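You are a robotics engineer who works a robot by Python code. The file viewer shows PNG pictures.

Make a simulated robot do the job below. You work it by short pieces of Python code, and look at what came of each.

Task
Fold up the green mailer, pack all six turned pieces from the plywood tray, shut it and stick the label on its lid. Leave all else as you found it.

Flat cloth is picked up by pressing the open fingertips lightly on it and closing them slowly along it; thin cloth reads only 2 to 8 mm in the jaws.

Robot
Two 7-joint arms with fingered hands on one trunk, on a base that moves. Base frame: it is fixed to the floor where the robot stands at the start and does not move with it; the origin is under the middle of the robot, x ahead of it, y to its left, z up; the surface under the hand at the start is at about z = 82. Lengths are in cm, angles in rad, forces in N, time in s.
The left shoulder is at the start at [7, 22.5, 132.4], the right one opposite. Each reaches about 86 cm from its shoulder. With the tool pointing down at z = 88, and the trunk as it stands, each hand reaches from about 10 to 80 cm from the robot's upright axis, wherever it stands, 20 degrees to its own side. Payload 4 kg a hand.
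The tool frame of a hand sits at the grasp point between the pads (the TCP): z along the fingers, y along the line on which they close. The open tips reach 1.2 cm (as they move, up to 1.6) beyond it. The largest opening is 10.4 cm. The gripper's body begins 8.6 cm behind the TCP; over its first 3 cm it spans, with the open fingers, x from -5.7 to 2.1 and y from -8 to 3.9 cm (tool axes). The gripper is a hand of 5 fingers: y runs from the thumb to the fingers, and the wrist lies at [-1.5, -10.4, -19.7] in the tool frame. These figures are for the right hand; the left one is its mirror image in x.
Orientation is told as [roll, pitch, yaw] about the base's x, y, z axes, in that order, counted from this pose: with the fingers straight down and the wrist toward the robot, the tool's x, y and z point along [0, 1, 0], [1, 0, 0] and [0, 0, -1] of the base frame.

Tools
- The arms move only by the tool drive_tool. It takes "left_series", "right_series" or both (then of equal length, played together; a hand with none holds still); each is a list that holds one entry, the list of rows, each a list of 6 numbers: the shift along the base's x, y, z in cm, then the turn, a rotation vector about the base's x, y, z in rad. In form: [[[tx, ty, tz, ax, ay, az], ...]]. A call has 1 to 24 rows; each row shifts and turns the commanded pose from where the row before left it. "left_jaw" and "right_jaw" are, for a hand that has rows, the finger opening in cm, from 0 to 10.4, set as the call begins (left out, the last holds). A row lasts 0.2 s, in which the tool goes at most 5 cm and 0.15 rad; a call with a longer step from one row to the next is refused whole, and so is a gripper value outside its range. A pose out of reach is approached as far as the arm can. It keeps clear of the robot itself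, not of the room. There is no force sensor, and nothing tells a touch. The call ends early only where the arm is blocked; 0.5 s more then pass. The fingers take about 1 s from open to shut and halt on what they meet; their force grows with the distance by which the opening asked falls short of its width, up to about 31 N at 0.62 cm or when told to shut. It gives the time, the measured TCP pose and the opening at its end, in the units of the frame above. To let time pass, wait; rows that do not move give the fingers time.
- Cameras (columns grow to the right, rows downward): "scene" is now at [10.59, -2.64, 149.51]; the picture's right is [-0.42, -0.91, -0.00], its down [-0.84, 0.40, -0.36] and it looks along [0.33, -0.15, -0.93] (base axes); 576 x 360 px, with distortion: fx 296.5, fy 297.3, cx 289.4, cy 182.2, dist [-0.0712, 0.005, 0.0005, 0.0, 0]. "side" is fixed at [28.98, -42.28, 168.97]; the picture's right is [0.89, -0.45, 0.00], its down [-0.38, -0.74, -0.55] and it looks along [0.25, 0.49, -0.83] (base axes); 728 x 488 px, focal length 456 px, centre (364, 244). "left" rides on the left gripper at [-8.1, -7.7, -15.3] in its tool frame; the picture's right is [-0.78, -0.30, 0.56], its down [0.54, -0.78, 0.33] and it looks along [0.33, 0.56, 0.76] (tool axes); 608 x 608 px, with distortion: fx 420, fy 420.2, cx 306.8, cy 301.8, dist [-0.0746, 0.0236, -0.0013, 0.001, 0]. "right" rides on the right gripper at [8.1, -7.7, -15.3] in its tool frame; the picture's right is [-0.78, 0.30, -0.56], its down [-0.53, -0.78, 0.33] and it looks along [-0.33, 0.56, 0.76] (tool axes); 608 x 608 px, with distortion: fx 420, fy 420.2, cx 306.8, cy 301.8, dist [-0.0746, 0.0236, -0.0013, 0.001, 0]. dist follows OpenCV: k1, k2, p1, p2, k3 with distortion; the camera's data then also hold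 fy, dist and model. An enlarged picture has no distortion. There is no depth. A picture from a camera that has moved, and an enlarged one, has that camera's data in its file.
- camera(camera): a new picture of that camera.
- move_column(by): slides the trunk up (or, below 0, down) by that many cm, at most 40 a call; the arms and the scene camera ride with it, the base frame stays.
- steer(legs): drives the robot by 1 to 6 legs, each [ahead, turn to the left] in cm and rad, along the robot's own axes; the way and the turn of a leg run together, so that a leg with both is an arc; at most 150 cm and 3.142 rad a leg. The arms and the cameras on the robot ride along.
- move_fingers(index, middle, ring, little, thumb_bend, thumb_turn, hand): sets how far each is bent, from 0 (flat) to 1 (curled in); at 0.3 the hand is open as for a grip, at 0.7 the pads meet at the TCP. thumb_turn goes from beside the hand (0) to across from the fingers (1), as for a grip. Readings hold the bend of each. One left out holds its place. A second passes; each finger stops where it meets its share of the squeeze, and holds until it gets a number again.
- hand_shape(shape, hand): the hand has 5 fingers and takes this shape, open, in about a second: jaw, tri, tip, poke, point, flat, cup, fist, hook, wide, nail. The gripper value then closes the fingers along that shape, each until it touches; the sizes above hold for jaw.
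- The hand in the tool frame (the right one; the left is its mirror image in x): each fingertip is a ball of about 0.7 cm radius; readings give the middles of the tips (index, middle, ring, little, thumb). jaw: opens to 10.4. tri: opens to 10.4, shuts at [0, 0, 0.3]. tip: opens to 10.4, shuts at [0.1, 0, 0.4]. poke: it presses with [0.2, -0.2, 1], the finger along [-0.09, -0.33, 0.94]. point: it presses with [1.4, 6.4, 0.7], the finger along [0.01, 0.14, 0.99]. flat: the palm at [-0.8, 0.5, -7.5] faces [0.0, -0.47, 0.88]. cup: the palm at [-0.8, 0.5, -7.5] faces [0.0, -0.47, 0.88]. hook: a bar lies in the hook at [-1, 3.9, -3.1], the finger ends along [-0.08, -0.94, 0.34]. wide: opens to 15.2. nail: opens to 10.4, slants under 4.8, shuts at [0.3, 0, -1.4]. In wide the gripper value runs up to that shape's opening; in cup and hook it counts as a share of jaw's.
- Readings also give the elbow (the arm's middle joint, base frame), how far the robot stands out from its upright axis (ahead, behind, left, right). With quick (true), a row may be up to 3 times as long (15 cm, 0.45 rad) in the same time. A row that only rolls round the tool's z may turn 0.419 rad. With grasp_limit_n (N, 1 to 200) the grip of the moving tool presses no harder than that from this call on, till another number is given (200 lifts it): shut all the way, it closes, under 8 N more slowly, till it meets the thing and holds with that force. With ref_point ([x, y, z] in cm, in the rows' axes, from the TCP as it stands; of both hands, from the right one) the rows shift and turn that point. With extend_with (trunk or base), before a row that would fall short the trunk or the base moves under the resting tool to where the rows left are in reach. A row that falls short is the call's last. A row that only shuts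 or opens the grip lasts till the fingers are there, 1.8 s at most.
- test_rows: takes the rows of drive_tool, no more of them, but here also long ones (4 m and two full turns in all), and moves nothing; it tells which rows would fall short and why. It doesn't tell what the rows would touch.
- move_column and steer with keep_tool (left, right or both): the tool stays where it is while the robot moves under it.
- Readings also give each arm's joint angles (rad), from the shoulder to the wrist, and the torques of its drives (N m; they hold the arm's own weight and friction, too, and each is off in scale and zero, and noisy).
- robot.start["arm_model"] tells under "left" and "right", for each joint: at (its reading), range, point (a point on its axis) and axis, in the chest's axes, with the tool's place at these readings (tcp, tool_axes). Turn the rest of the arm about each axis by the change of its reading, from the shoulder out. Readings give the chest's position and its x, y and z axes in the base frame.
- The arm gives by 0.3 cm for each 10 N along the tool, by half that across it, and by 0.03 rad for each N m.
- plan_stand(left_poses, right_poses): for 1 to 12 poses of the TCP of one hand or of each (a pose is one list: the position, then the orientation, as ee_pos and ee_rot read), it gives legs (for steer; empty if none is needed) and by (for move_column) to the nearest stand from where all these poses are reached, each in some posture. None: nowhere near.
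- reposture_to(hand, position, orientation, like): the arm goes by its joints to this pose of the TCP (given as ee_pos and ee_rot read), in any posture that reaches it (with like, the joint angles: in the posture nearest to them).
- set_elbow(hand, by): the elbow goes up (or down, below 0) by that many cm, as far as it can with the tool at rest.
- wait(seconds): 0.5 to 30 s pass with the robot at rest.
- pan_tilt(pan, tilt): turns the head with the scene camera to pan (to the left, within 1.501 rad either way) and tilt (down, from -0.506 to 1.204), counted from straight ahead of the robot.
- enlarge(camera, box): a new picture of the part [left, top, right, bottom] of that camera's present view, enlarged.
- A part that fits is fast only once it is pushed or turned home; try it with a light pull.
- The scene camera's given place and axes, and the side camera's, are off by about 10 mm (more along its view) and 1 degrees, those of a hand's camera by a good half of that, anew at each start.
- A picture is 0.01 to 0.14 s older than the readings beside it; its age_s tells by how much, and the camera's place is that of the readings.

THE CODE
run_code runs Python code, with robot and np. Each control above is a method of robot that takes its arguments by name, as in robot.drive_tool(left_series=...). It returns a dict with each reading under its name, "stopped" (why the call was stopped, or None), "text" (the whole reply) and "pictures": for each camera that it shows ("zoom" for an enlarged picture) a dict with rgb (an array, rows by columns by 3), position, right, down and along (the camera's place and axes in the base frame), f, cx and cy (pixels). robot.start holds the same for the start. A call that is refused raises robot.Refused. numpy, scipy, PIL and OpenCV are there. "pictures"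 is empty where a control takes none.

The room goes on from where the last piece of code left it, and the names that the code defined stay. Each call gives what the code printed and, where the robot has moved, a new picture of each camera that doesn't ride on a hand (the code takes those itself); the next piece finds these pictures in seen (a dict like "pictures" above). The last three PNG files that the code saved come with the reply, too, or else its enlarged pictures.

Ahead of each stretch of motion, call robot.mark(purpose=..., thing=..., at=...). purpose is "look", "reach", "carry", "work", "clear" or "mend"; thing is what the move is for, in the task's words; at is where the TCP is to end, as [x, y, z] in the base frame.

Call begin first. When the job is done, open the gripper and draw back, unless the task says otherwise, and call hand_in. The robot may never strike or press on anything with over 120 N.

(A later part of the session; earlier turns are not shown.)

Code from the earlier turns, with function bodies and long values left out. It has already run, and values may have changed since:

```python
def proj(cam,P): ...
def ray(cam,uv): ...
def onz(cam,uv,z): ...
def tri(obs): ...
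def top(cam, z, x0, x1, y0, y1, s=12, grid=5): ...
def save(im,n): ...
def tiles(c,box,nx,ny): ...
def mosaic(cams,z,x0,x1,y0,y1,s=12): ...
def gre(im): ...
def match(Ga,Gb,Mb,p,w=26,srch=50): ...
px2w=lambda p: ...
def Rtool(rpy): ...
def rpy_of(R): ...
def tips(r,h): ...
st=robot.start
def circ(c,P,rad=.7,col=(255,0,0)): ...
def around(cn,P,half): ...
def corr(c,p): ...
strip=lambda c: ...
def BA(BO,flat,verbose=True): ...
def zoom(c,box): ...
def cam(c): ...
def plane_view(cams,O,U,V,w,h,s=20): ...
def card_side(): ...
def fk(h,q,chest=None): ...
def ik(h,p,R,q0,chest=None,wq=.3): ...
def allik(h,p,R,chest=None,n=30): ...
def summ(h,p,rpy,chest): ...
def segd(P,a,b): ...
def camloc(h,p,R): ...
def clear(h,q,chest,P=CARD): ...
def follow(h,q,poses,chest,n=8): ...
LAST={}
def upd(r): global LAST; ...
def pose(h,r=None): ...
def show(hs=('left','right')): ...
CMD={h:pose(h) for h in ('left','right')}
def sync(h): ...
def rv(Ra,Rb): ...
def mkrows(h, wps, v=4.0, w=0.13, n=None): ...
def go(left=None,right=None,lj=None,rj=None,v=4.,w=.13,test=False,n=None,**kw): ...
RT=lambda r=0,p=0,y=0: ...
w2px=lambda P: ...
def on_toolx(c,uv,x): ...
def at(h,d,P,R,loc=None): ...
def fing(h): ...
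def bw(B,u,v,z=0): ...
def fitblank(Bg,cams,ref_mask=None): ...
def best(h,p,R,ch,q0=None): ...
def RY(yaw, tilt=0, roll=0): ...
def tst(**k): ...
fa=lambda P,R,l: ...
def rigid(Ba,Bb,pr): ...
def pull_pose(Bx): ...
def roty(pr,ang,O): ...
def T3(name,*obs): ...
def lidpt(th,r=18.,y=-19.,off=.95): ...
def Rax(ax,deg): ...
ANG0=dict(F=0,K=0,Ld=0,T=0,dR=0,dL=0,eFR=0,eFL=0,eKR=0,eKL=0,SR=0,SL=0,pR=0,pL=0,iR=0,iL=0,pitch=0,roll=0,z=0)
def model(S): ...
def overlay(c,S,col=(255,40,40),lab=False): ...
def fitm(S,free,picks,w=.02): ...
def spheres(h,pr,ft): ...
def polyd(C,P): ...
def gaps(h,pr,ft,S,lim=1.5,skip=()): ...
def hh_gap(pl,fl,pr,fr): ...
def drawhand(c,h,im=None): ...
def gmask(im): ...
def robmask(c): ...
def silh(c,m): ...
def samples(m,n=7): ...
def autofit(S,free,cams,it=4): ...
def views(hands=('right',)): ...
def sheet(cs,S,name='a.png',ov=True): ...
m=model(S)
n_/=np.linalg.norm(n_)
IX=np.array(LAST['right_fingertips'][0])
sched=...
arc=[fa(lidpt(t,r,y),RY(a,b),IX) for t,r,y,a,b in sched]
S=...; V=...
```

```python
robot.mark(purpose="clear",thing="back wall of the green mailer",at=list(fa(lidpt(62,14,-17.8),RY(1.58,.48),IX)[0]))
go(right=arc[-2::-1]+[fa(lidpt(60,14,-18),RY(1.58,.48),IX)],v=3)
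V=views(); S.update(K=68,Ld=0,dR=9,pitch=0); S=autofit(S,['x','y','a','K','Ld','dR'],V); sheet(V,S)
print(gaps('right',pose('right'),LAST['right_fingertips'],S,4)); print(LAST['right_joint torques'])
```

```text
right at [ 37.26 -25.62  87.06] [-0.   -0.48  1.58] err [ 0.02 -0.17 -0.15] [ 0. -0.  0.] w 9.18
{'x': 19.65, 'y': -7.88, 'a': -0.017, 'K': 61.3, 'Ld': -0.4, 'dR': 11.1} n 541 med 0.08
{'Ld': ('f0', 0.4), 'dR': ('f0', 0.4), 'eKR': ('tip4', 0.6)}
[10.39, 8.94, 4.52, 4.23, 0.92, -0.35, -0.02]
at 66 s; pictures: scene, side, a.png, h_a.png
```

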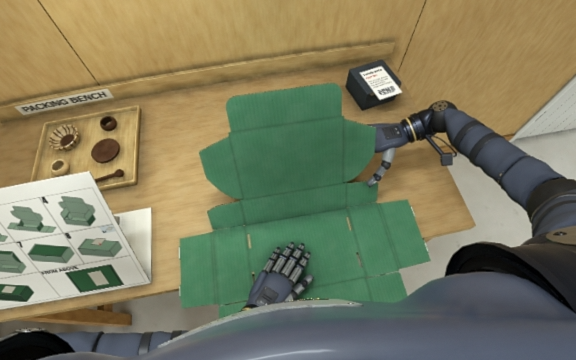

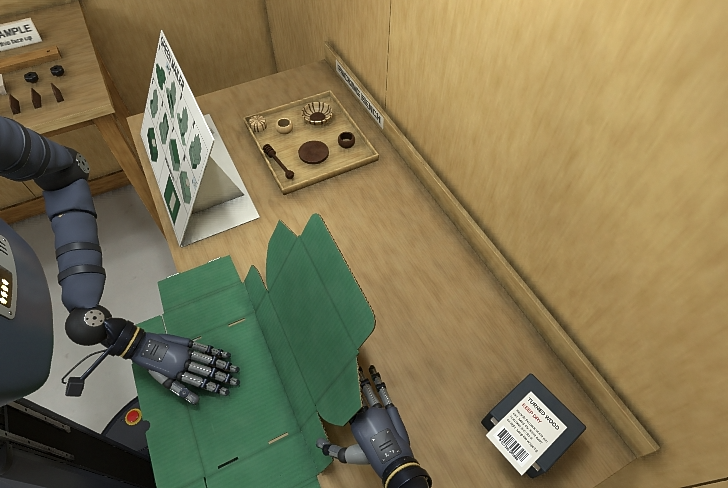

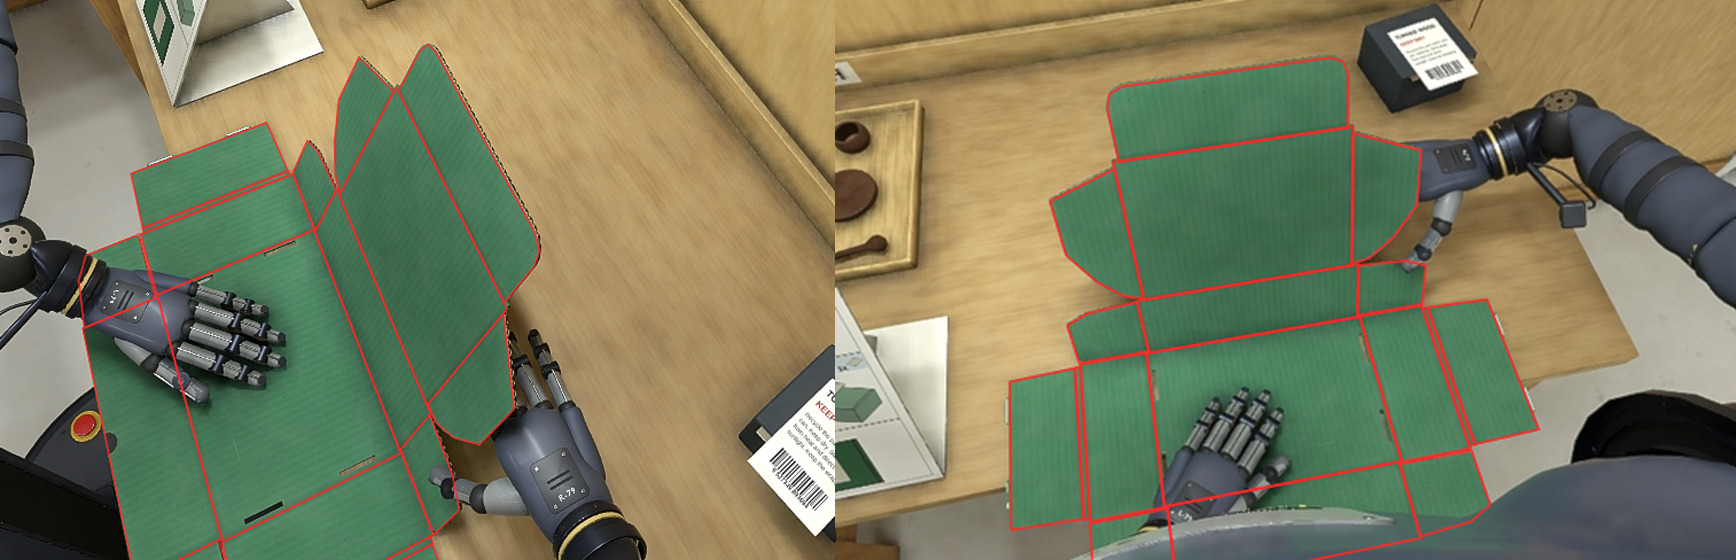

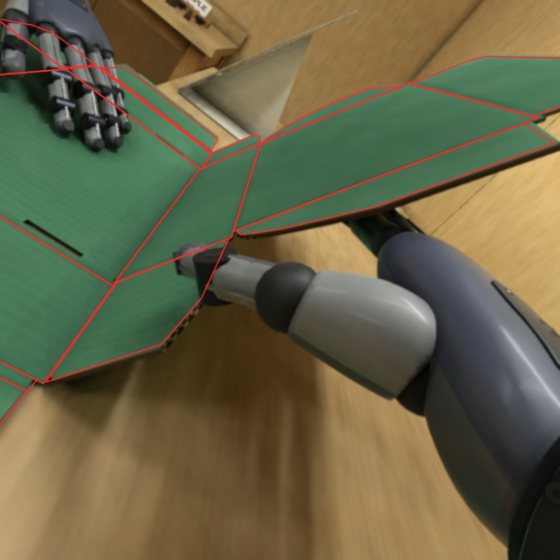

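```python
for t,r,y,a,b in ((46,16,-19.5,1.5,.48),(32,17.5,-21.5,1.4,.38),(20,18,-22.5,1.35,.25)):
    go(right=[fa(lidpt(t,r,y),RY(a,b),IX)],v=2)
    V=views(); S.update(K=max(t+3,S['K']-8)); S=autofit(S,['K','Ld','dR'],V,it=5); g=gaps('right',pose('right'),LAST['right_fingertips'],S,9,('floor','F','eKR','SR','pR','iR')); print(g)
    if min(g['Ld'][1],g['dR'][1])>1: break
sheet(V,S)
```

```text
right at [ 40.51 -27.    86.33] [ 0.   -0.48  1.5 ] err [-0.11  0.03 -0.08] [-0.  0. -0.] w 9.2
{'K': 53.4, 'Ld': -0.6, 'dR': 10.6} n 575 med 0.08
{'K': ('tip4', 5.5), 'Ld': ('tip0', 1.9), 'T': ('tip1', 8.1), 'dR': ('f0', 1.9), 'table': ('tip4', 6.2)}
at 67 s; pictures: scene, side, a.png, h_a.png
```

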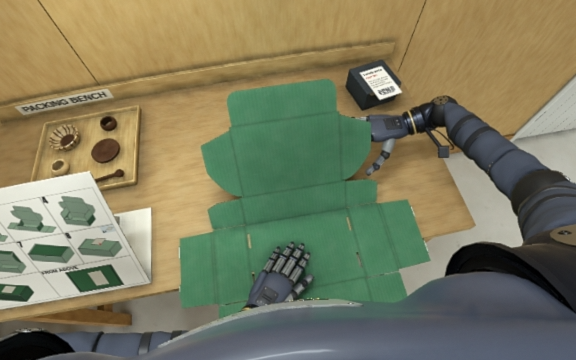

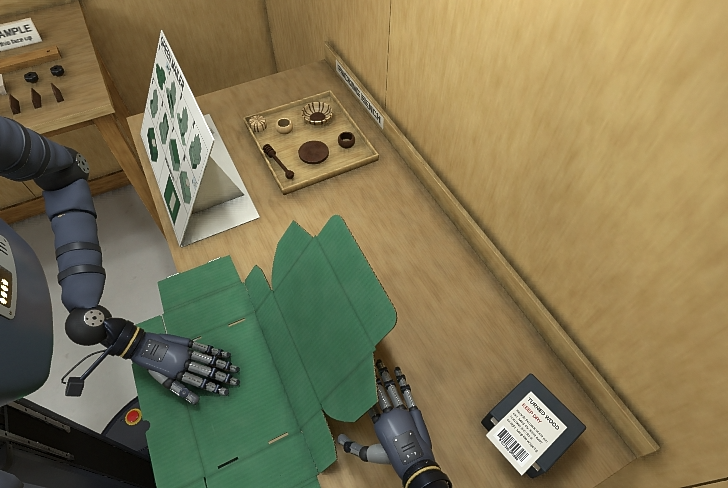

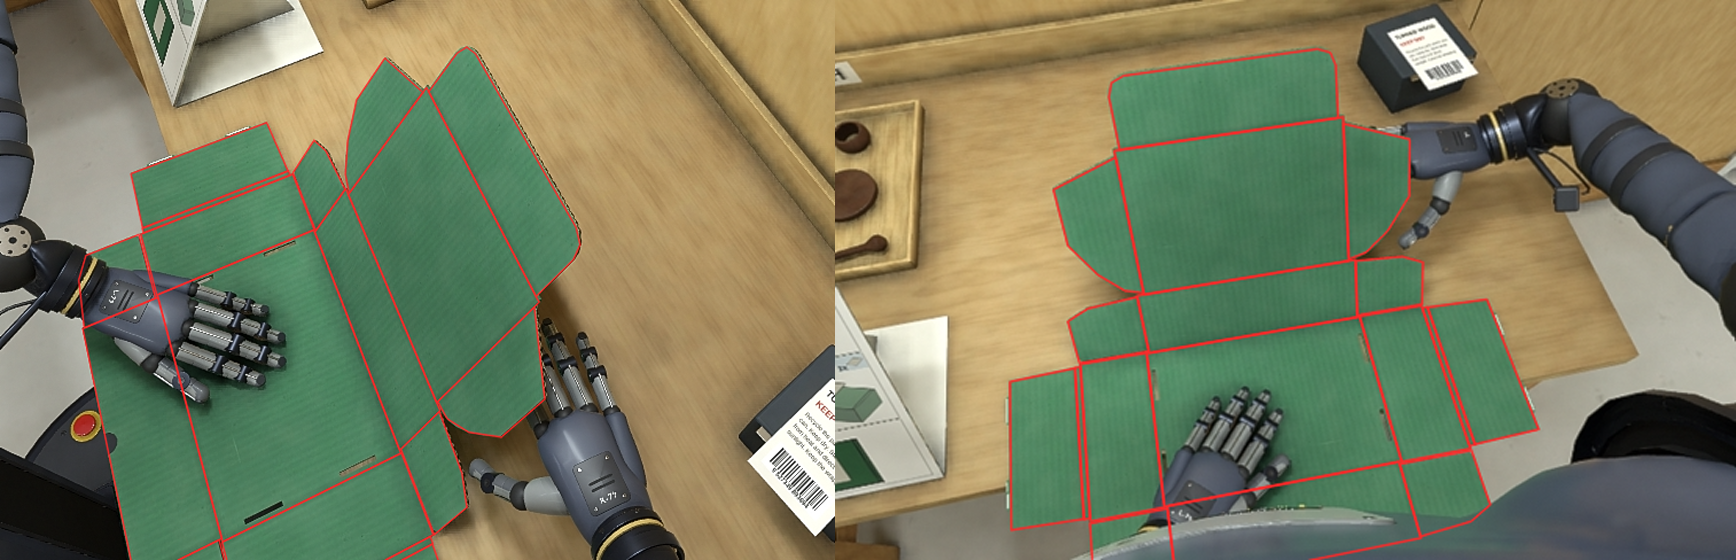

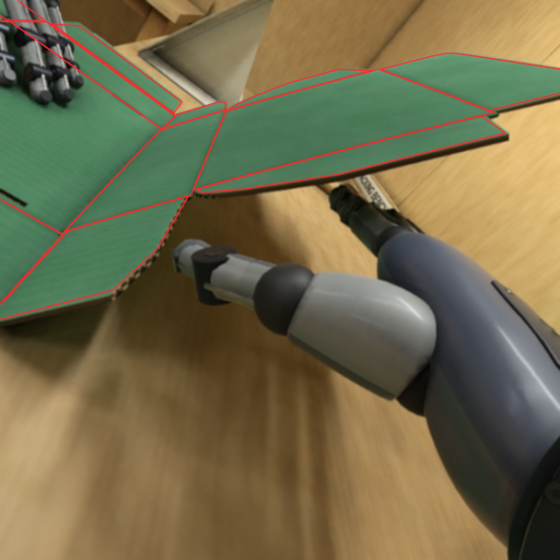

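```python
Re=RY(1.5,.05)
robot.mark(purpose="reach",thing="right back ear of the green mailer",at=[33,-37,83])
go(right=[fa((39.5,-29,92),RY(1.5,.4),IX),fa((35.5,-32.5,89),Re,IX)])
upd(robot.hand_shape(shape='point',hand='right')); print(LAST['right_fingertips'])
upd(robot.move_fingers(index=0,hand='right')); fing('right'); print(LAST['right_bend'])
save(drawhand(zoom('side',[280,340,500,488]),'right'),'a.png'); save(cam('right')['rgb'],'b.png')
```

```text
right at [ 35.97 -42.1   85.88] [-0.01 -0.05  1.5 ] err [-0.07  0.04 -0.15] [ 0.   -0.01 -0.  ] w 9.06
[[1.38, 6.53, 0.0], [-0.86, -0.64, -5.46], [-2.51, -0.98, -6.02], [-3.67, -0.99, -6.03], [1.87, 2.94, -2.52]]
right tips tool [[1.15, 9.66, -2.45], [-1.07, -0.74, -5.62], [-2.59, -0.98, -6.18], [-3.7, -1.0, -6.4], [1.77, 3.06, -2.75]] 
   world [[35.38, -32.52, 88.85], [36.82, -43.22, 91.45], [38.32, -43.6, 92.0], [39.42, -43.71, 92.22], [34.29, -39.07, 88.78]] 
   torq [9.94, 11.17, 5.05, 1.48, 0.73, -0.2, -0.11]
[0.01, 1.0, 0.99, 0.98, 0.99, 0.87]
at 71 s; pictures: scene, side, a.png, b.png
```

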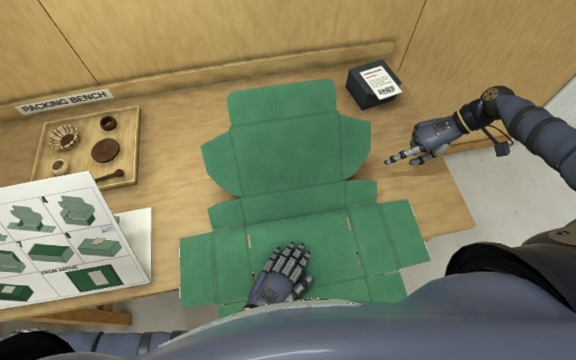

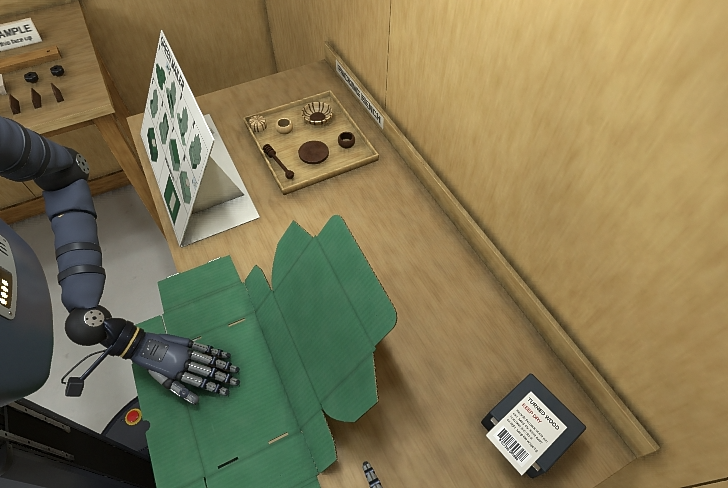

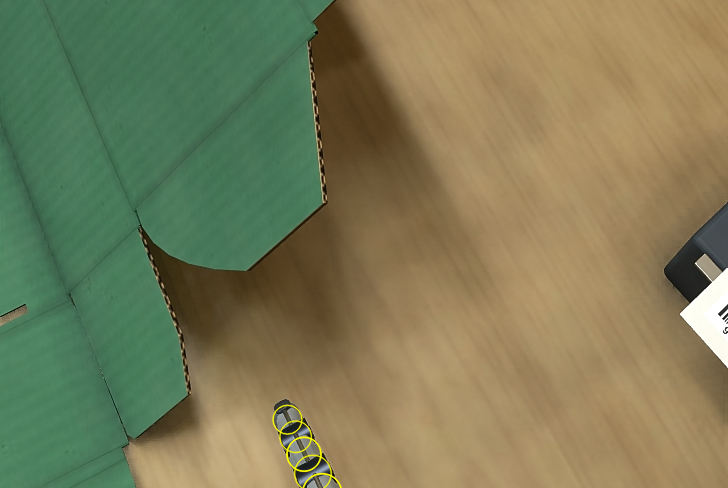

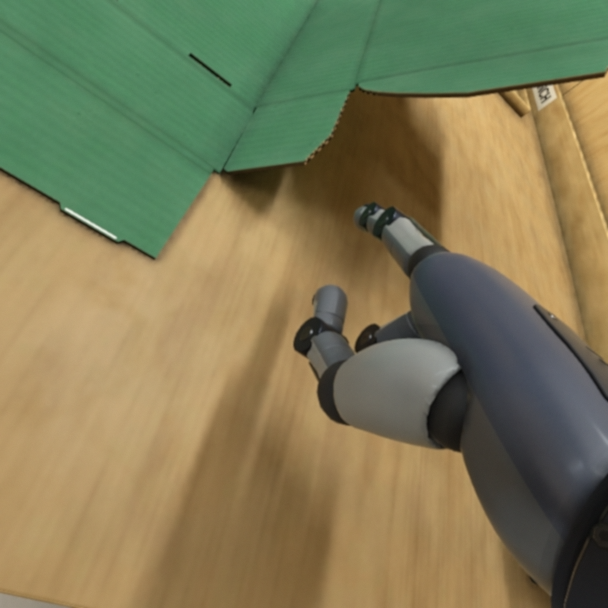

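```python
def frames(S):
    A=dict(ANG0); A.update(S); o={}
    fl=(Rax([0,0,1],np.degrees(A['a']))@Rax([0,-1,0],A['pitch'])@Rax([1,0,0],A['roll']),np.array([A['x'],A['y'],82.2+A['z']])); o['floor']=fl
    def child(par,p,ax,deg): return (par[0]@Rax(ax,deg),par[1]+par[0]@np.array(p,float))
    o['F']=child(fl,(-8.65,0,0),(0,1,0),A['F']); o['K']=child(fl,(8.65,0,0),(0,-1,0),A['K']); o['Ld']=child(o['K'],(7.85,0,0),(0,-1,0),A['Ld']); o['T']=child(o['Ld'],(16.75,0,0),(0,-1,0),A['T'])
    for s,k in((-1,'R'),(1,'L')):
        o['d'+k]=child(o['Ld'],(0,s*11.95,0),(s,0,0),A['d'+k]); o['eF'+k]=child(o['F'],(0,s*12.75,0),(s,0,0),A['eF'+k]); o['eK'+k]=child(o['K'],(0,s*12.75,0),(s,0,0),A['eK'+k])
        o['S'+k]=child(fl,(0,s*13.05,0),(s,0,0),A['S'+k]); o['p'+k]=child(o['S'+k],(0,s*7.85,0),(s,0,0),A['p'+k]); o['i'+k]=child(o['p'+k],(0,s*.65,0),(s,0,0),A['i'+k])
    return o
def pp(S,n,a,b,off=.95,**k):
    R,t=frames({**S,**k})[n]; return t+R@np.array([a,b,-off])
IX=np.array(LAST['right_fingertips'][0]); FR=LAST['right_fingertips']
path=[fa(pp(S,'eKR',4.0,-10,2.0),RY(1.5,.05),IX),fa(pp(S,'eKR',4.0,-6.2,1.6),RY(1.5,.05),IX)]
st_=[(15,55,1.55,.05),(35,57,1.6,.08),(55,58,1.65,.12),(75,59,1.65,.15),(90,60,1.65,.15),(102,60,1.65,.15)]
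for e,K,a,b in st_:
    p_=fa(pp(S,'eKR',3.7,-6.0,eKR=e,K=K),RY(a,b),IX); path.append(p_); print(e,gaps('right',p_,FR,{**S,'eKR':e,'K':K},1.2))
print(gaps('right',path[1],FR,S,1.2)); tst(right=path)
go(right=path[:2],v=2.5)
robot.mark(purpose="work",thing="right back ear of the green mailer",at=list(path[-1][0]))
go(right=path[2:],v=1.8)
V=views(); S.update(K=60,eKR=100); sheet(V,S)
```

```text
15 {'eKR': ('f0', -0.1)}
35 {'eKR': ('tip0', 0.1)}
55 {'eKR': ('tip0', 0.1)}
75 {'eKR': ('tip0', 0.2)}
90 {'eKR': ('tip0', 0.1)}
102 {'eKR': ('tip0', 0.1)}
{'eKR': ('f0', -0.0), 'table': ('f1', 1.0)}
['every row is in reach']
right at [ 32.06 -36.71  81.38] [-0.   -0.05  1.5 ] err [-0.05 -0.08 -0.15] [ 0. -0. -0.] w 5.04
right at [ 26.62 -29.5   84.47] [-0.01 -0.15  1.65] err [ 0.07 -0.03 -0.1 ] [ 0.   -0.01  0.  ] w 5.64
at 74 s; pictures: scene, side, a.png, h_a.png
```

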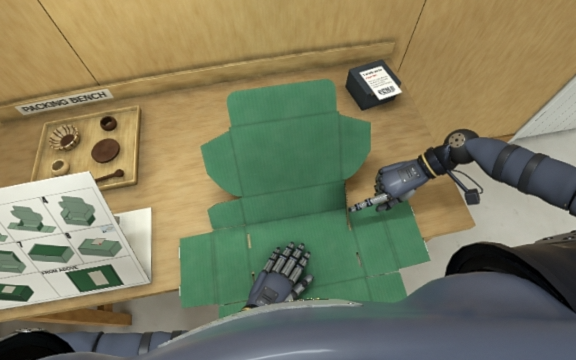

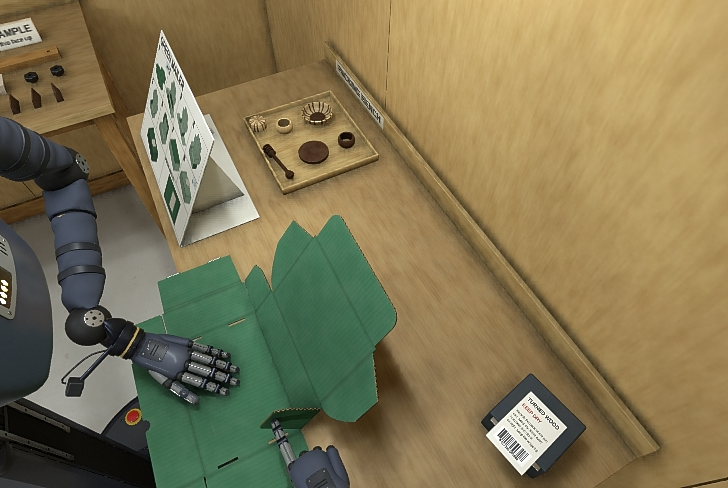

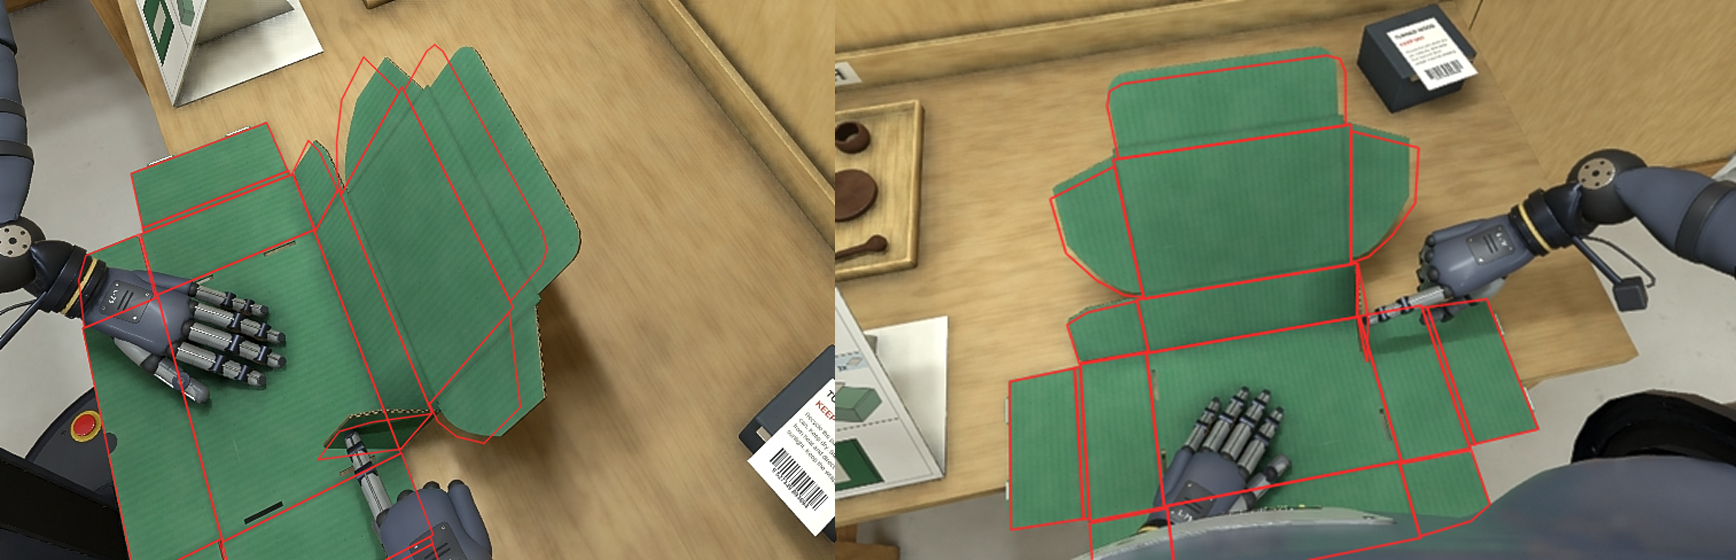

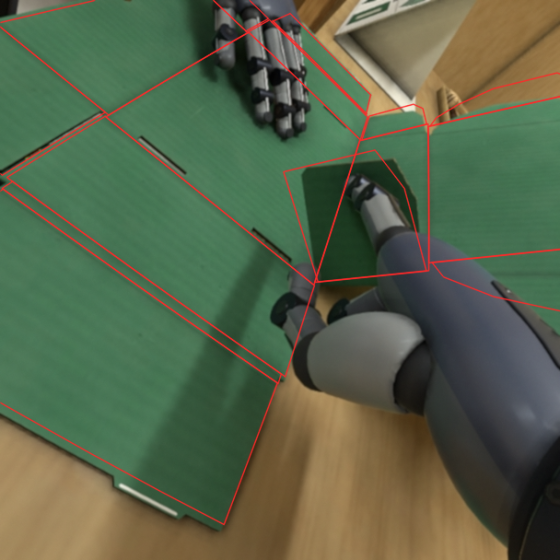

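```python
S.update(K=53.4,eKR=60)
JAW_L=np.array(st['left_fingertips']); JAW_R=np.array(st['right_fingertips'])
Rl=RY(-1.25); pin=(np.array([22.0,-3.5,83.2]),Rl)
print(gaps('left',pin,JAW_L,{**S,'F':100},3)); tst(left=[((16,-1,86),RY(-.9,.1)),(pin[0]+[0,0,3],Rl),pin])
def Fpath(yaw):
    R1=RY(yaw,.45); d=np.array([np.cos(yaw),np.sin(yaw),0]); P0=pp(S,'F',-5.6,-10.3,1.5)
    app=[fa((25,-27,91),RY(1.55,.15),IX),fa((11,-30,90),RY(1.3,.3),IX),fa(P0-d*d[0]**-1*5+[0,0,5],R1,IX),fa(P0-d*d[0]**-1*4.5,R1,IX),fa(P0,R1,IX)]
    arc=[fa(pp(S,'F',-5.6,-10.3,F=f),RY(yaw,t),IX) for f,t in ((15,.45),(35,.4),(55,.35),(75,.3),(97,.25))]
    return app,arc
for yaw in (.8,1.0):
    app,arc=Fpath(yaw); print(yaw); tst(right=app+arc)
    print([gaps('right',p_,FR,S,1.2) for p_ in app]); print([gaps('right',p_,FR,{**S,'F':f},1.2) for p_,f in zip(arc,(15,35,55,75,97))])
    print(hh_gap(pin,JAW_L,arc[-1],FR))
    for q,e,a in follow('right',np.array(LAST['right_joint angles']),app+arc,LAST['chest position'],2)[1::2]: print('  ',q,round(e,2))
```

```text
{'floor': ('tip1', -0.2), 'K': ('tip2', 1.2), 'SL': ('tip4', 2.3), 'table': ('tip1', 0.1)}
['every row is in reach']
0.8
['every row is in reach']
[{}, {}, {}, {}, {'F': ('f0', 0.1), 'eFR': ('f0', 0.1)}]
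[{'F': ('f0', 0.0), 'eFR': ('f0', 0.1)}, {'F': ('tip0', 0.2), 'eFR': ('f0', 0.7)}, {'F': ('tip0', 0.2), 'eFR': ('f0', 1.0)}, {'F': ('tip0', 0.2)}, {'F': ('tip0', 0.2)}]
('f0', 'tip0', 13.9)
   [ 0.13  1.29 -0.74  1.59  2.19 -1.   -1.86] 0.0
   [-1.13  1.17  0.19  1.68  2.52 -0.91 -2.31] 0.0
   [-1.13  0.22  0.43  1.59  2.13 -1.16 -2.38] 0.0
   [-0.99  0.22  0.38  1.4   2.11 -1.17 -2.46] 0.0
   [-0.96  0.17  0.3   1.54  2.02 -1.03 -2.36] 0.0
   [-1.02  0.18  0.31  1.62  2.02 -1.02 -2.32] 0.0
   [-1.09  0.19  0.31  1.76  1.97 -0.94 -2.22] 0.0
   [-1.13  0.19  0.33  1.89  1.86 -0.89 -2.08] 0.0
   [-1.13  0.17  0.37  1.99  1.71 -0.89 -1.91] 0.0
   [-1.12  0.21  0.35  2.07  1.59 -0.85 -1.73] 0.0
1.0
['every row is in reach']
[{}, {}, {}, {}, {'F': ('f0', 0.1), 'eFR': ('f0', -0.0)}]
[{'F': ('f0', -0.1), 'eFR': ('f0', -0.0)}, {'F': ('tip0', 0.2), 'eFR': ('f2', -0.0)}, {'F': ('tip0', 0.2), 'eFR': ('f2', 0.1)}, {'F': ('tip0', 0.2), 'eFR': ('f2', 0.5)}, {'F': ('tip0', 0.2), 'eFR': ('f3', 0.9)}]
('f0', 'tip0', 13.9)
   [ 0.13  1.29 -0.74  1.59  2.19 -1.   -1.86] 0.0
   [-1.13  1.17  0.19  1.68  2.52 -0.91 -2.31] 0.0
   [-1.13  0.56  0.24  1.52  2.35 -1.11 -2.5 ] 0.0
   [-0.96  0.53  0.15  1.33  2.31 -1.13 -2.55] 0.0
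   [-0.93  0.49  0.05  1.52  2.21 -0.92 -2.42] 0.0
   [-0.99  0.51  0.07  1.61  2.21 -0.9  -2.39] 0.0
   [-1.07  0.56  0.09  1.75  2.18 -0.8  -2.3 ] 0.0
   [-1.13  0.62  0.11  1.87  2.14 -0.7  -2.19] 0.0
   [-1.13  0.56  0.2   1.96  1.9  -0.73 -1.96] 0.0
   [-1.12  0.64  0.18  2.03  1.8  -0.65 -1.78] 0.0
at 74 s; pictures: scene, side
```

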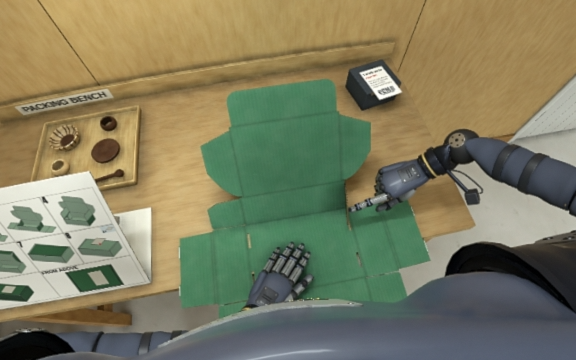

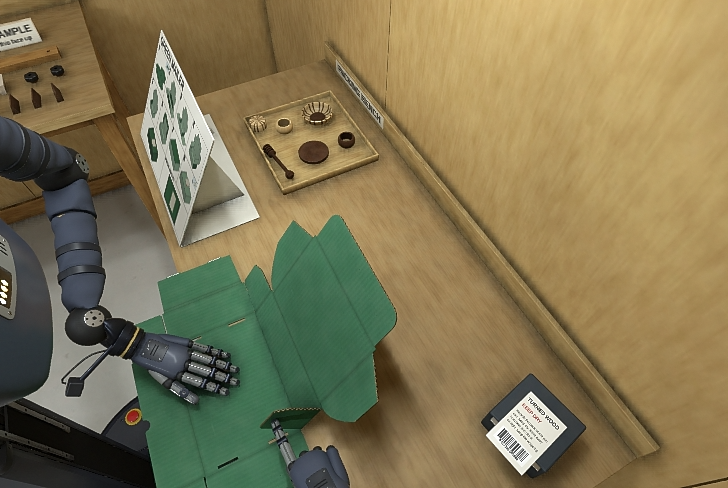

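```python
robot.mark(purpose="reach",thing="floor of the green mailer, to pin it from above",at=list(pin[0]))
go(left=[(CMD['left'][0]+[0,0,2.5],None),((20.5,-2,87),RY(-1.1,.0))],right=[fa((25,-27,91),RY(1.55,.15),IX),fa((18,-30,90),RY(1.3,.3),IX)])
upd(robot.hand_shape(shape='jaw',hand='left'))
upd(robot.steer(legs=[[-7,0]],keep_tool='left')); sync('left'); sync('right'); show()
V=views(()); S=autofit(S,['x','y','a','K','eKR'],V); sheet(V,S)
```

```text
left at [20.4  -1.97 87.1 ] [ 0.   0.  -1.1] err [-0.1   0.03  0.1 ] [ 0. -0. -0.] w 0.0
right at [ 16.98 -38.54  84.62] [-0.  -0.3  1.3] err [ 0.15 -0.04 -0.18] [-0.   -0.   -0.01] w 5.07
left [20.41, -2.07, 87.11] [0.005, 0.0, -1.104] w 10.25 jaw elbow [16.25, 37.3, 115.91] q [ 0.99  0.54 -1.81  1.98  0.45 -0.78  0.72]
right [9.83, -38.57, 84.69] [-0.004, -0.299, 1.295] w 5.07 fingers elbow [-8.86, -55.24, 126.85] q [-0.53  1.44 -0.49  1.61  2.86 -0.81 -2.43]
chest [-14.95, 0.02, 132.32] card clearance 12.1 t 79.1
{'x': 19.46, 'y': -7.69, 'a': -0.018, 'K': 52.9, 'eKR': 51.1} n 419 med 0.08
at 79 s; pictures: scene, side, a.png
```

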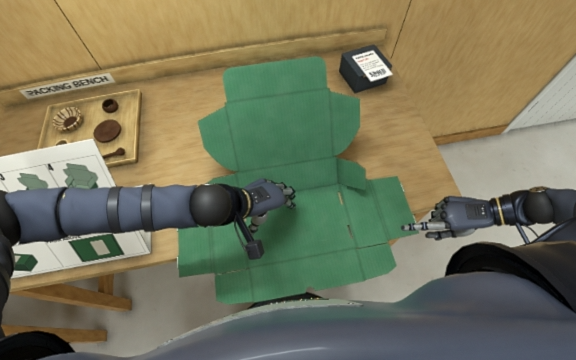

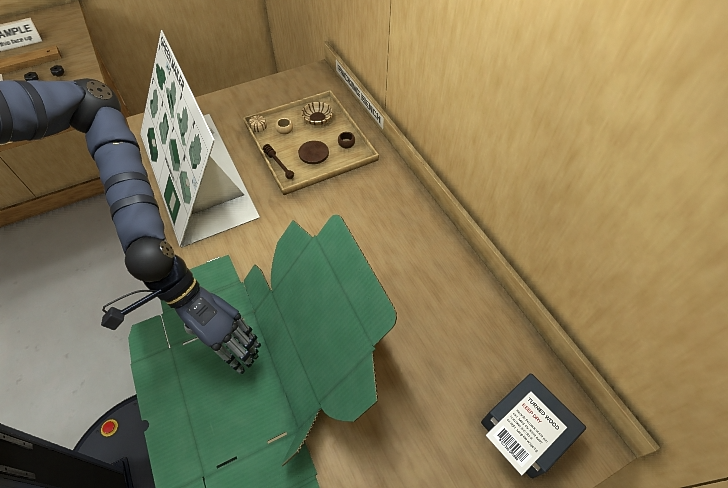

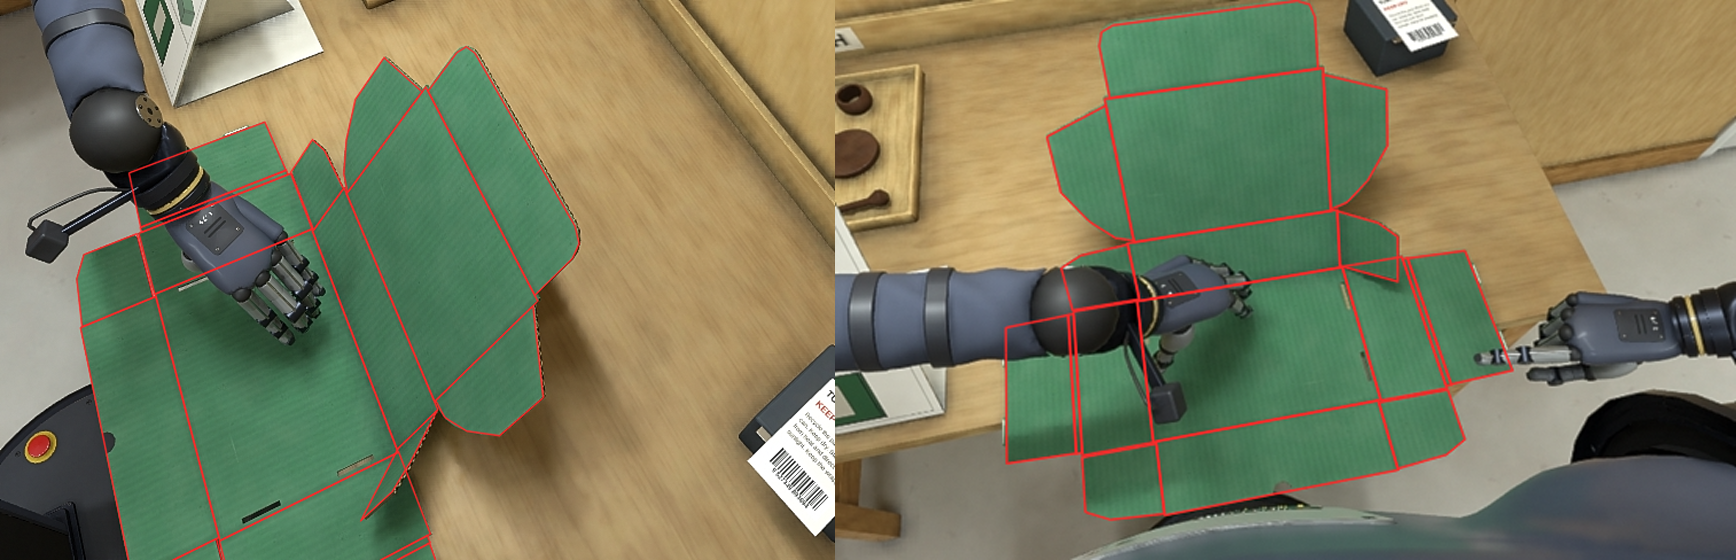

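```python
app,arc=Fpath(.8); app=app[2:]
tst(right=app+arc)
pin=(np.array([21.8,-3.5,83.2-.6]),Rl)
robot.mark(purpose="reach",thing="underside of the mailer's front wall",at=list(app[-1][0]))
go(left=[(pin[0]+[0,0,1.8],Rl),pin],right=app[:2],v=3); show(); fing('left')
print(gaps('right',pose('right'),FR,S,3)); save(cam('right')['rgb'],'a.png')
```

```text
['every row is in reach']
left at [21.72 -3.5  83.3 ] [ 0.   -0.03 -1.25] err [-0.08  0.    0.7 ] [-0.02 -0.01 -0.  ] w 9.74
right at [ -3.92 -28.53  74.26] [ 0.   -0.45  0.8 ] err [ 0.04  0.12 -0.03] [ 0. -0.  0.] w 5.08
left [21.72, -3.5, 83.3] [0.003, -0.027, -1.255] w 9.74 jaw elbow [17.85, 35.2, 115.92] q [ 1.02  0.46 -1.9   1.78  0.55 -0.56  0.54]
right [-3.92, -28.53, 74.26] [0.0, -0.452, 0.804] w 5.08 fingers elbow [-31.05, -37.27, 114.0] q [-0.96  0.46  0.12  1.49  2.37 -0.9  -2.45]
chest [-15.05, 0.08, 132.27] card clearance 10.0 t 81.9
left tips tool [[-0.65, 5.32, 0.35], [1.09, 5.67, 0.43], [2.89, 6.0, 0.04], [4.24, 5.74, -1.88], [-0.02, -5.98, 0.14]] 
   world [[22.76, -8.77, 83.09], [24.52, -8.56, 83.03], [26.33, -8.3, 83.43], [27.51, -7.59, 85.35], [19.85, 2.17, 83.0]] 
   torq [9.1, 1.42, 3.02, 1.07, -0.18, -0.32, 0.02]
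{'F': ('tip0', 2.7), 'eFR': ('tip0', 2.2)}
at 83 s; pictures: scene, side, a.png
```

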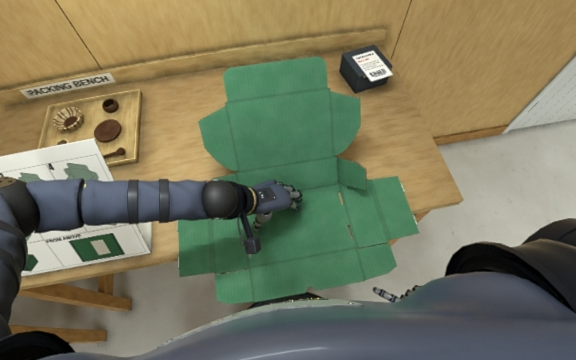

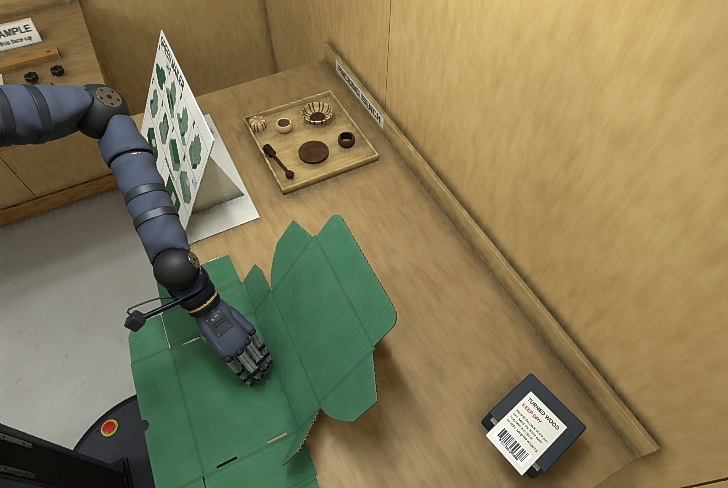

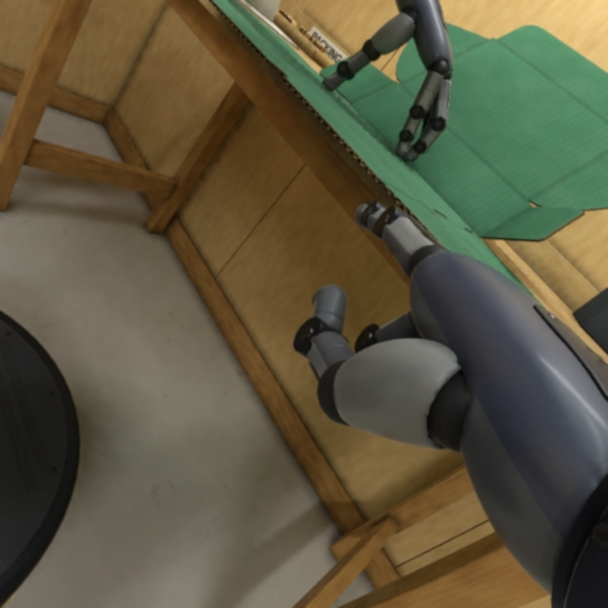

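```python
go(right=app[2:],v=2.5)
robot.mark(purpose="work",thing="front wall of the green mailer",at=list(arc[-1][0]))
go(right=arc,v=1.8)
V=views(); S.update(F=96); S=autofit(S,['x','y','a','F','pitch'],V); sheet(V,S)
upd(robot.wait(seconds=12))
```

```text
right at [  0.66 -23.8   74.17] [ 0.   -0.45  0.8 ] err [ 0.12  0.21 -0.12] [ 0. -0.  0.] w 5.04
right at [  4.92 -25.18  82.88] [ 0.   -0.24  0.81] err [-0.17 -0.27 -0.23] [-0.    0.    0.01] w 4.04
{'x': 20.94, 'y': -7.91, 'a': 0.071, 'F': 63.7, 'pitch': -2.5} n 437 med 0.14
at 103 s; pictures: scene, side, a.png, h_a.png
```

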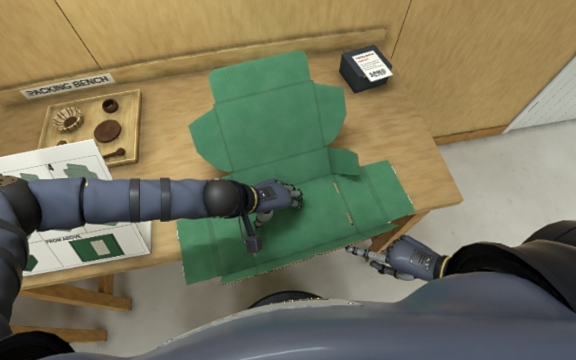

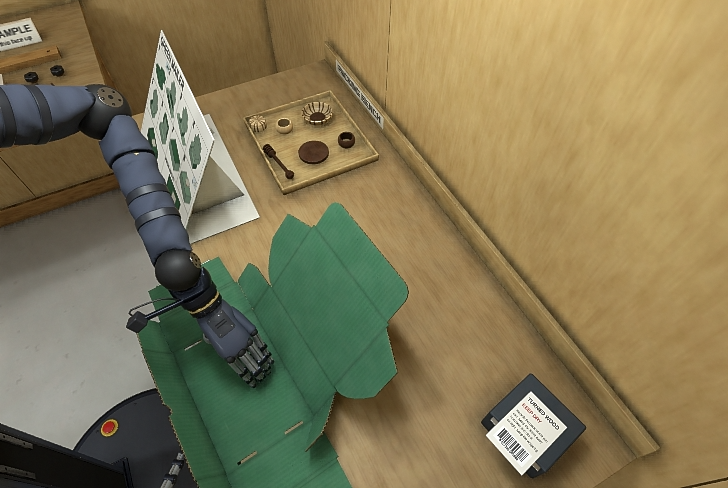

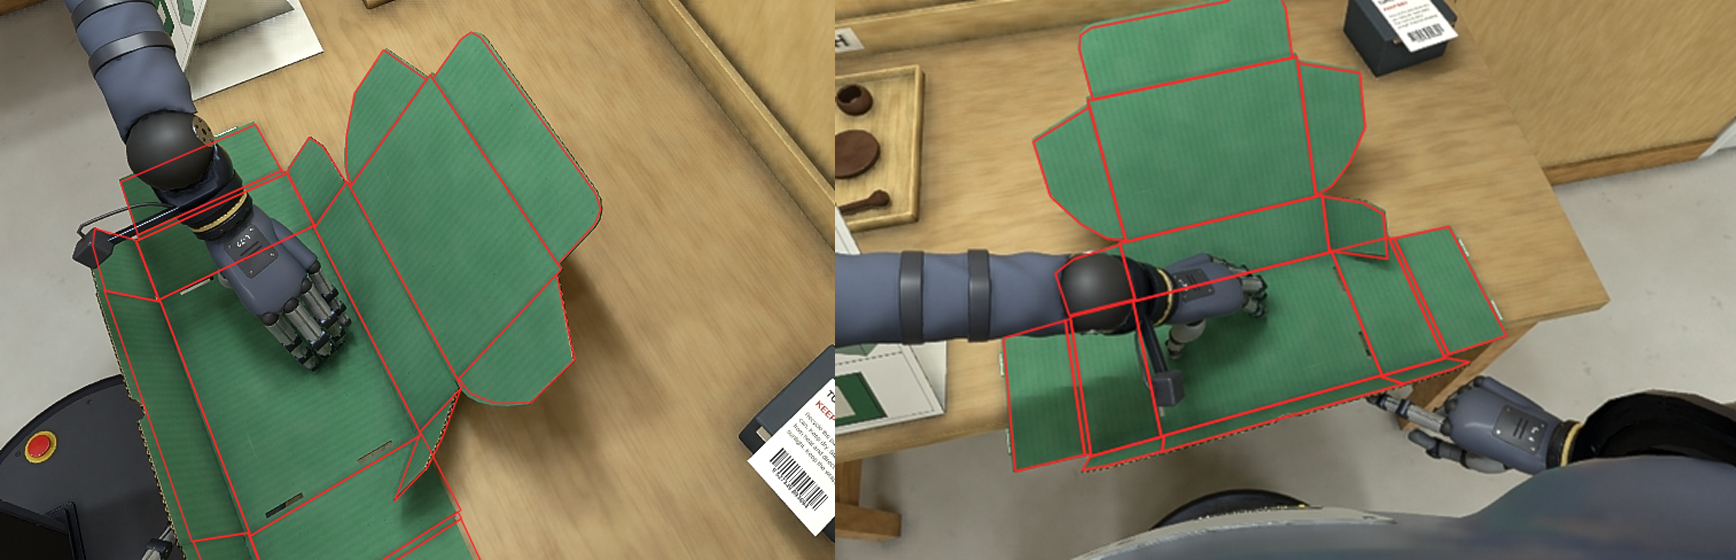

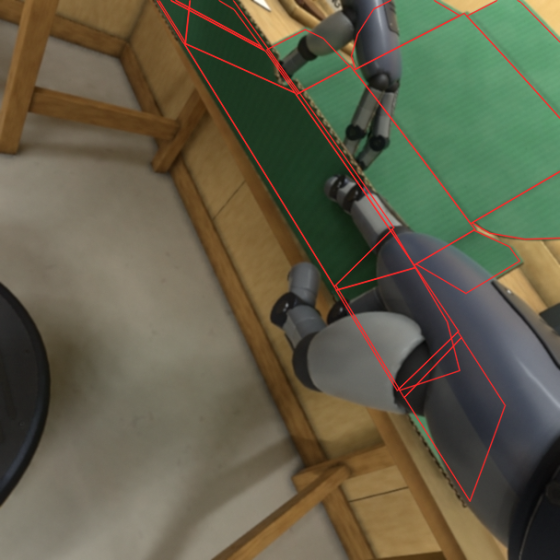

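```python
V=views(); S.update(pitch=0,a=.1,F=60); S=autofit(S,['x','y','a','F','K','eKR','eFR'],V); sheet(V,S); fing('right'); fing('left'); print(LAST['right_bend'])
```

```text
{'x': 21.19, 'y': -8.11, 'a': 0.116, 'F': 60.5, 'K': 50.2, 'eKR': 50.9, 'eFR': -0.0} n 457 med 0.09
right tips tool [[1.64, 9.6, -2.48], [-1.07, -0.74, -5.62], [-2.59, -0.98, -6.18], [-3.7, -1.0, -6.4], [1.77, 3.06, -2.75]] 
   world [[9.89, -17.64, 87.64], [4.37, -27.3, 88.17], [5.21, -28.62, 88.65], [5.96, -29.44, 88.86], [5.36, -22.17, 86.31]] 
   torq [-1.45, 4.36, 2.95, 5.66, 0.31, -0.27, -0.01]
left tips tool [[-0.65, 5.77, 0.23], [1.14, 5.93, 0.35], [2.89, 6.0, 0.04], [4.24, 5.74, -1.88], [-0.09, -5.43, 0.22]] 
   world [[23.23, -9.4, 83.24], [24.98, -8.99, 83.13], [26.66, -8.5, 83.45], [27.84, -7.79, 85.37], [20.22, 1.4, 83.05]] 
   torq [7.58, 2.18, 1.22, 1.89, 0.63, -0.65, -0.14]
[0.0, 1.0, 0.99, 0.98, 0.99, 0.87]
at 106 s; pictures: a.png, h_a.png
```

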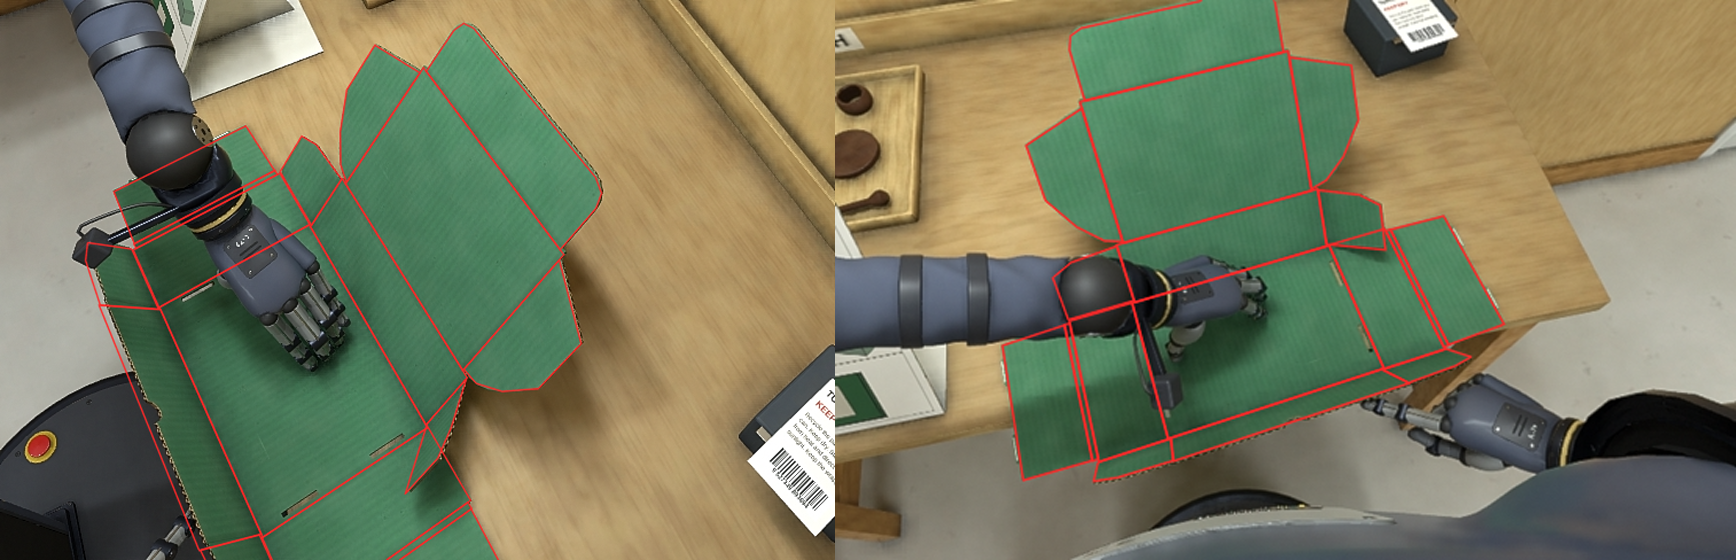

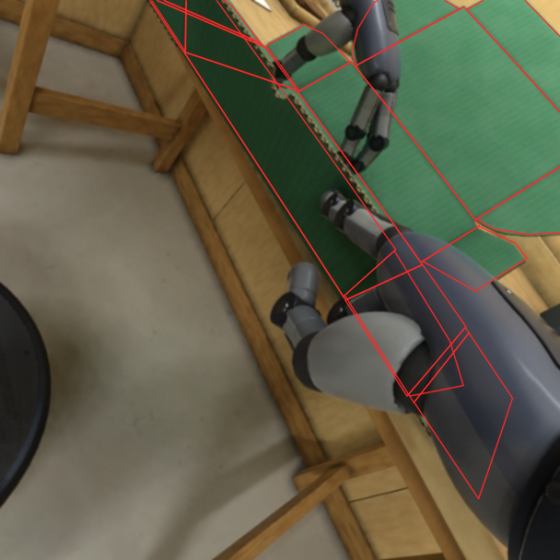

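```python
S=autofit({**S,'F':66},['x','y','a','F','K','pitch','roll'],V)
S.update(pitch=0,roll=0)
path=[fa(pp(S,'F',-5.9,-8,F=52),RY(.8,.27),IX),fa(pp(S,'F',-6.1,7.0,F=52),RY(.7,.27),IX)]
arc=[fa(pp(S,'F',-6.1,7.0,F=f),RY(.7,.25),IX) for f in (65,80,97)]
tst(right=path+arc); print(hh_gap(pose('left'),LAST['left_fingertips'],arc[-1],FR),[gaps('right',p_,FR,{**S,'F':f},1) for p_,f in zip(path+arc,(52,52,65,80,97))])
robot.mark(purpose="mend",thing="front wall of the green mailer: push in line with the pin",at=list(arc[-1][0]))
go(left=[(CMD['left'][0]+[0,0,-.25],None)],right=path,v=4)
go(right=arc,v=1.2)
V=views(); S.update(F=88); S=autofit(S,['x','y','a','F','K','pitch'],V); sheet(V,S); fing('right')
```

```text
{'x': 21.18, 'y': -8.09, 'a': 0.116, 'F': 61.3, 'K': 49.5, 'pitch': 0.6, 'roll': 0.1} n 451 med 0.09
['every row is in reach']
('thb', 'tip0', 6.6) [{'F': ('tip0', 0.1)}, {'F': ('tip0', 0.1)}, {'F': ('tip0', 0.2)}, {'F': ('tip0', 0.1)}, {'F': ('tip0', 0.2)}]
left at [22.1  -3.76 83.24] [ 0.01 -0.02 -1.25] err [ 0.3  -0.26  0.89] [-0.02 -0.01 -0.  ] w 9.24
right at [ 1.38 -9.04 81.31] [-0.   -0.27  0.7 ] err [-0.04  0.08 -0.17] [-0.01  0.    0.  ] w 5.62
right at [ 5.58 -8.72 83.84] [-0.   -0.26  0.71] err [-0.04 -0.03  0.23] [ 0.01 -0.01  0.01] w 4.56
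{'x': 21.19, 'y': -8.12, 'a': 0.116, 'F': 92.0, 'K': 49.9, 'pitch': 0.1} n 473 med 0.08
right tips tool [[0.34, 8.91, -1.68], [-1.07, -0.74, -5.62], [-2.59, -0.98, -6.18], [-3.7, -1.0, -6.4], [1.77, 3.06, -2.75]] 
   world [[11.54, -3.12, 87.78], [4.62, -10.94, 89.08], [5.33, -12.34, 89.56], [5.99, -13.23, 89.77], [6.11, -5.91, 87.29]] 
   torq [0.52, 4.85, 1.59, 6.12, -0.53, -0.29, 0.05]
at 114 s; pictures: scene, side, a.png, h_a.png
```

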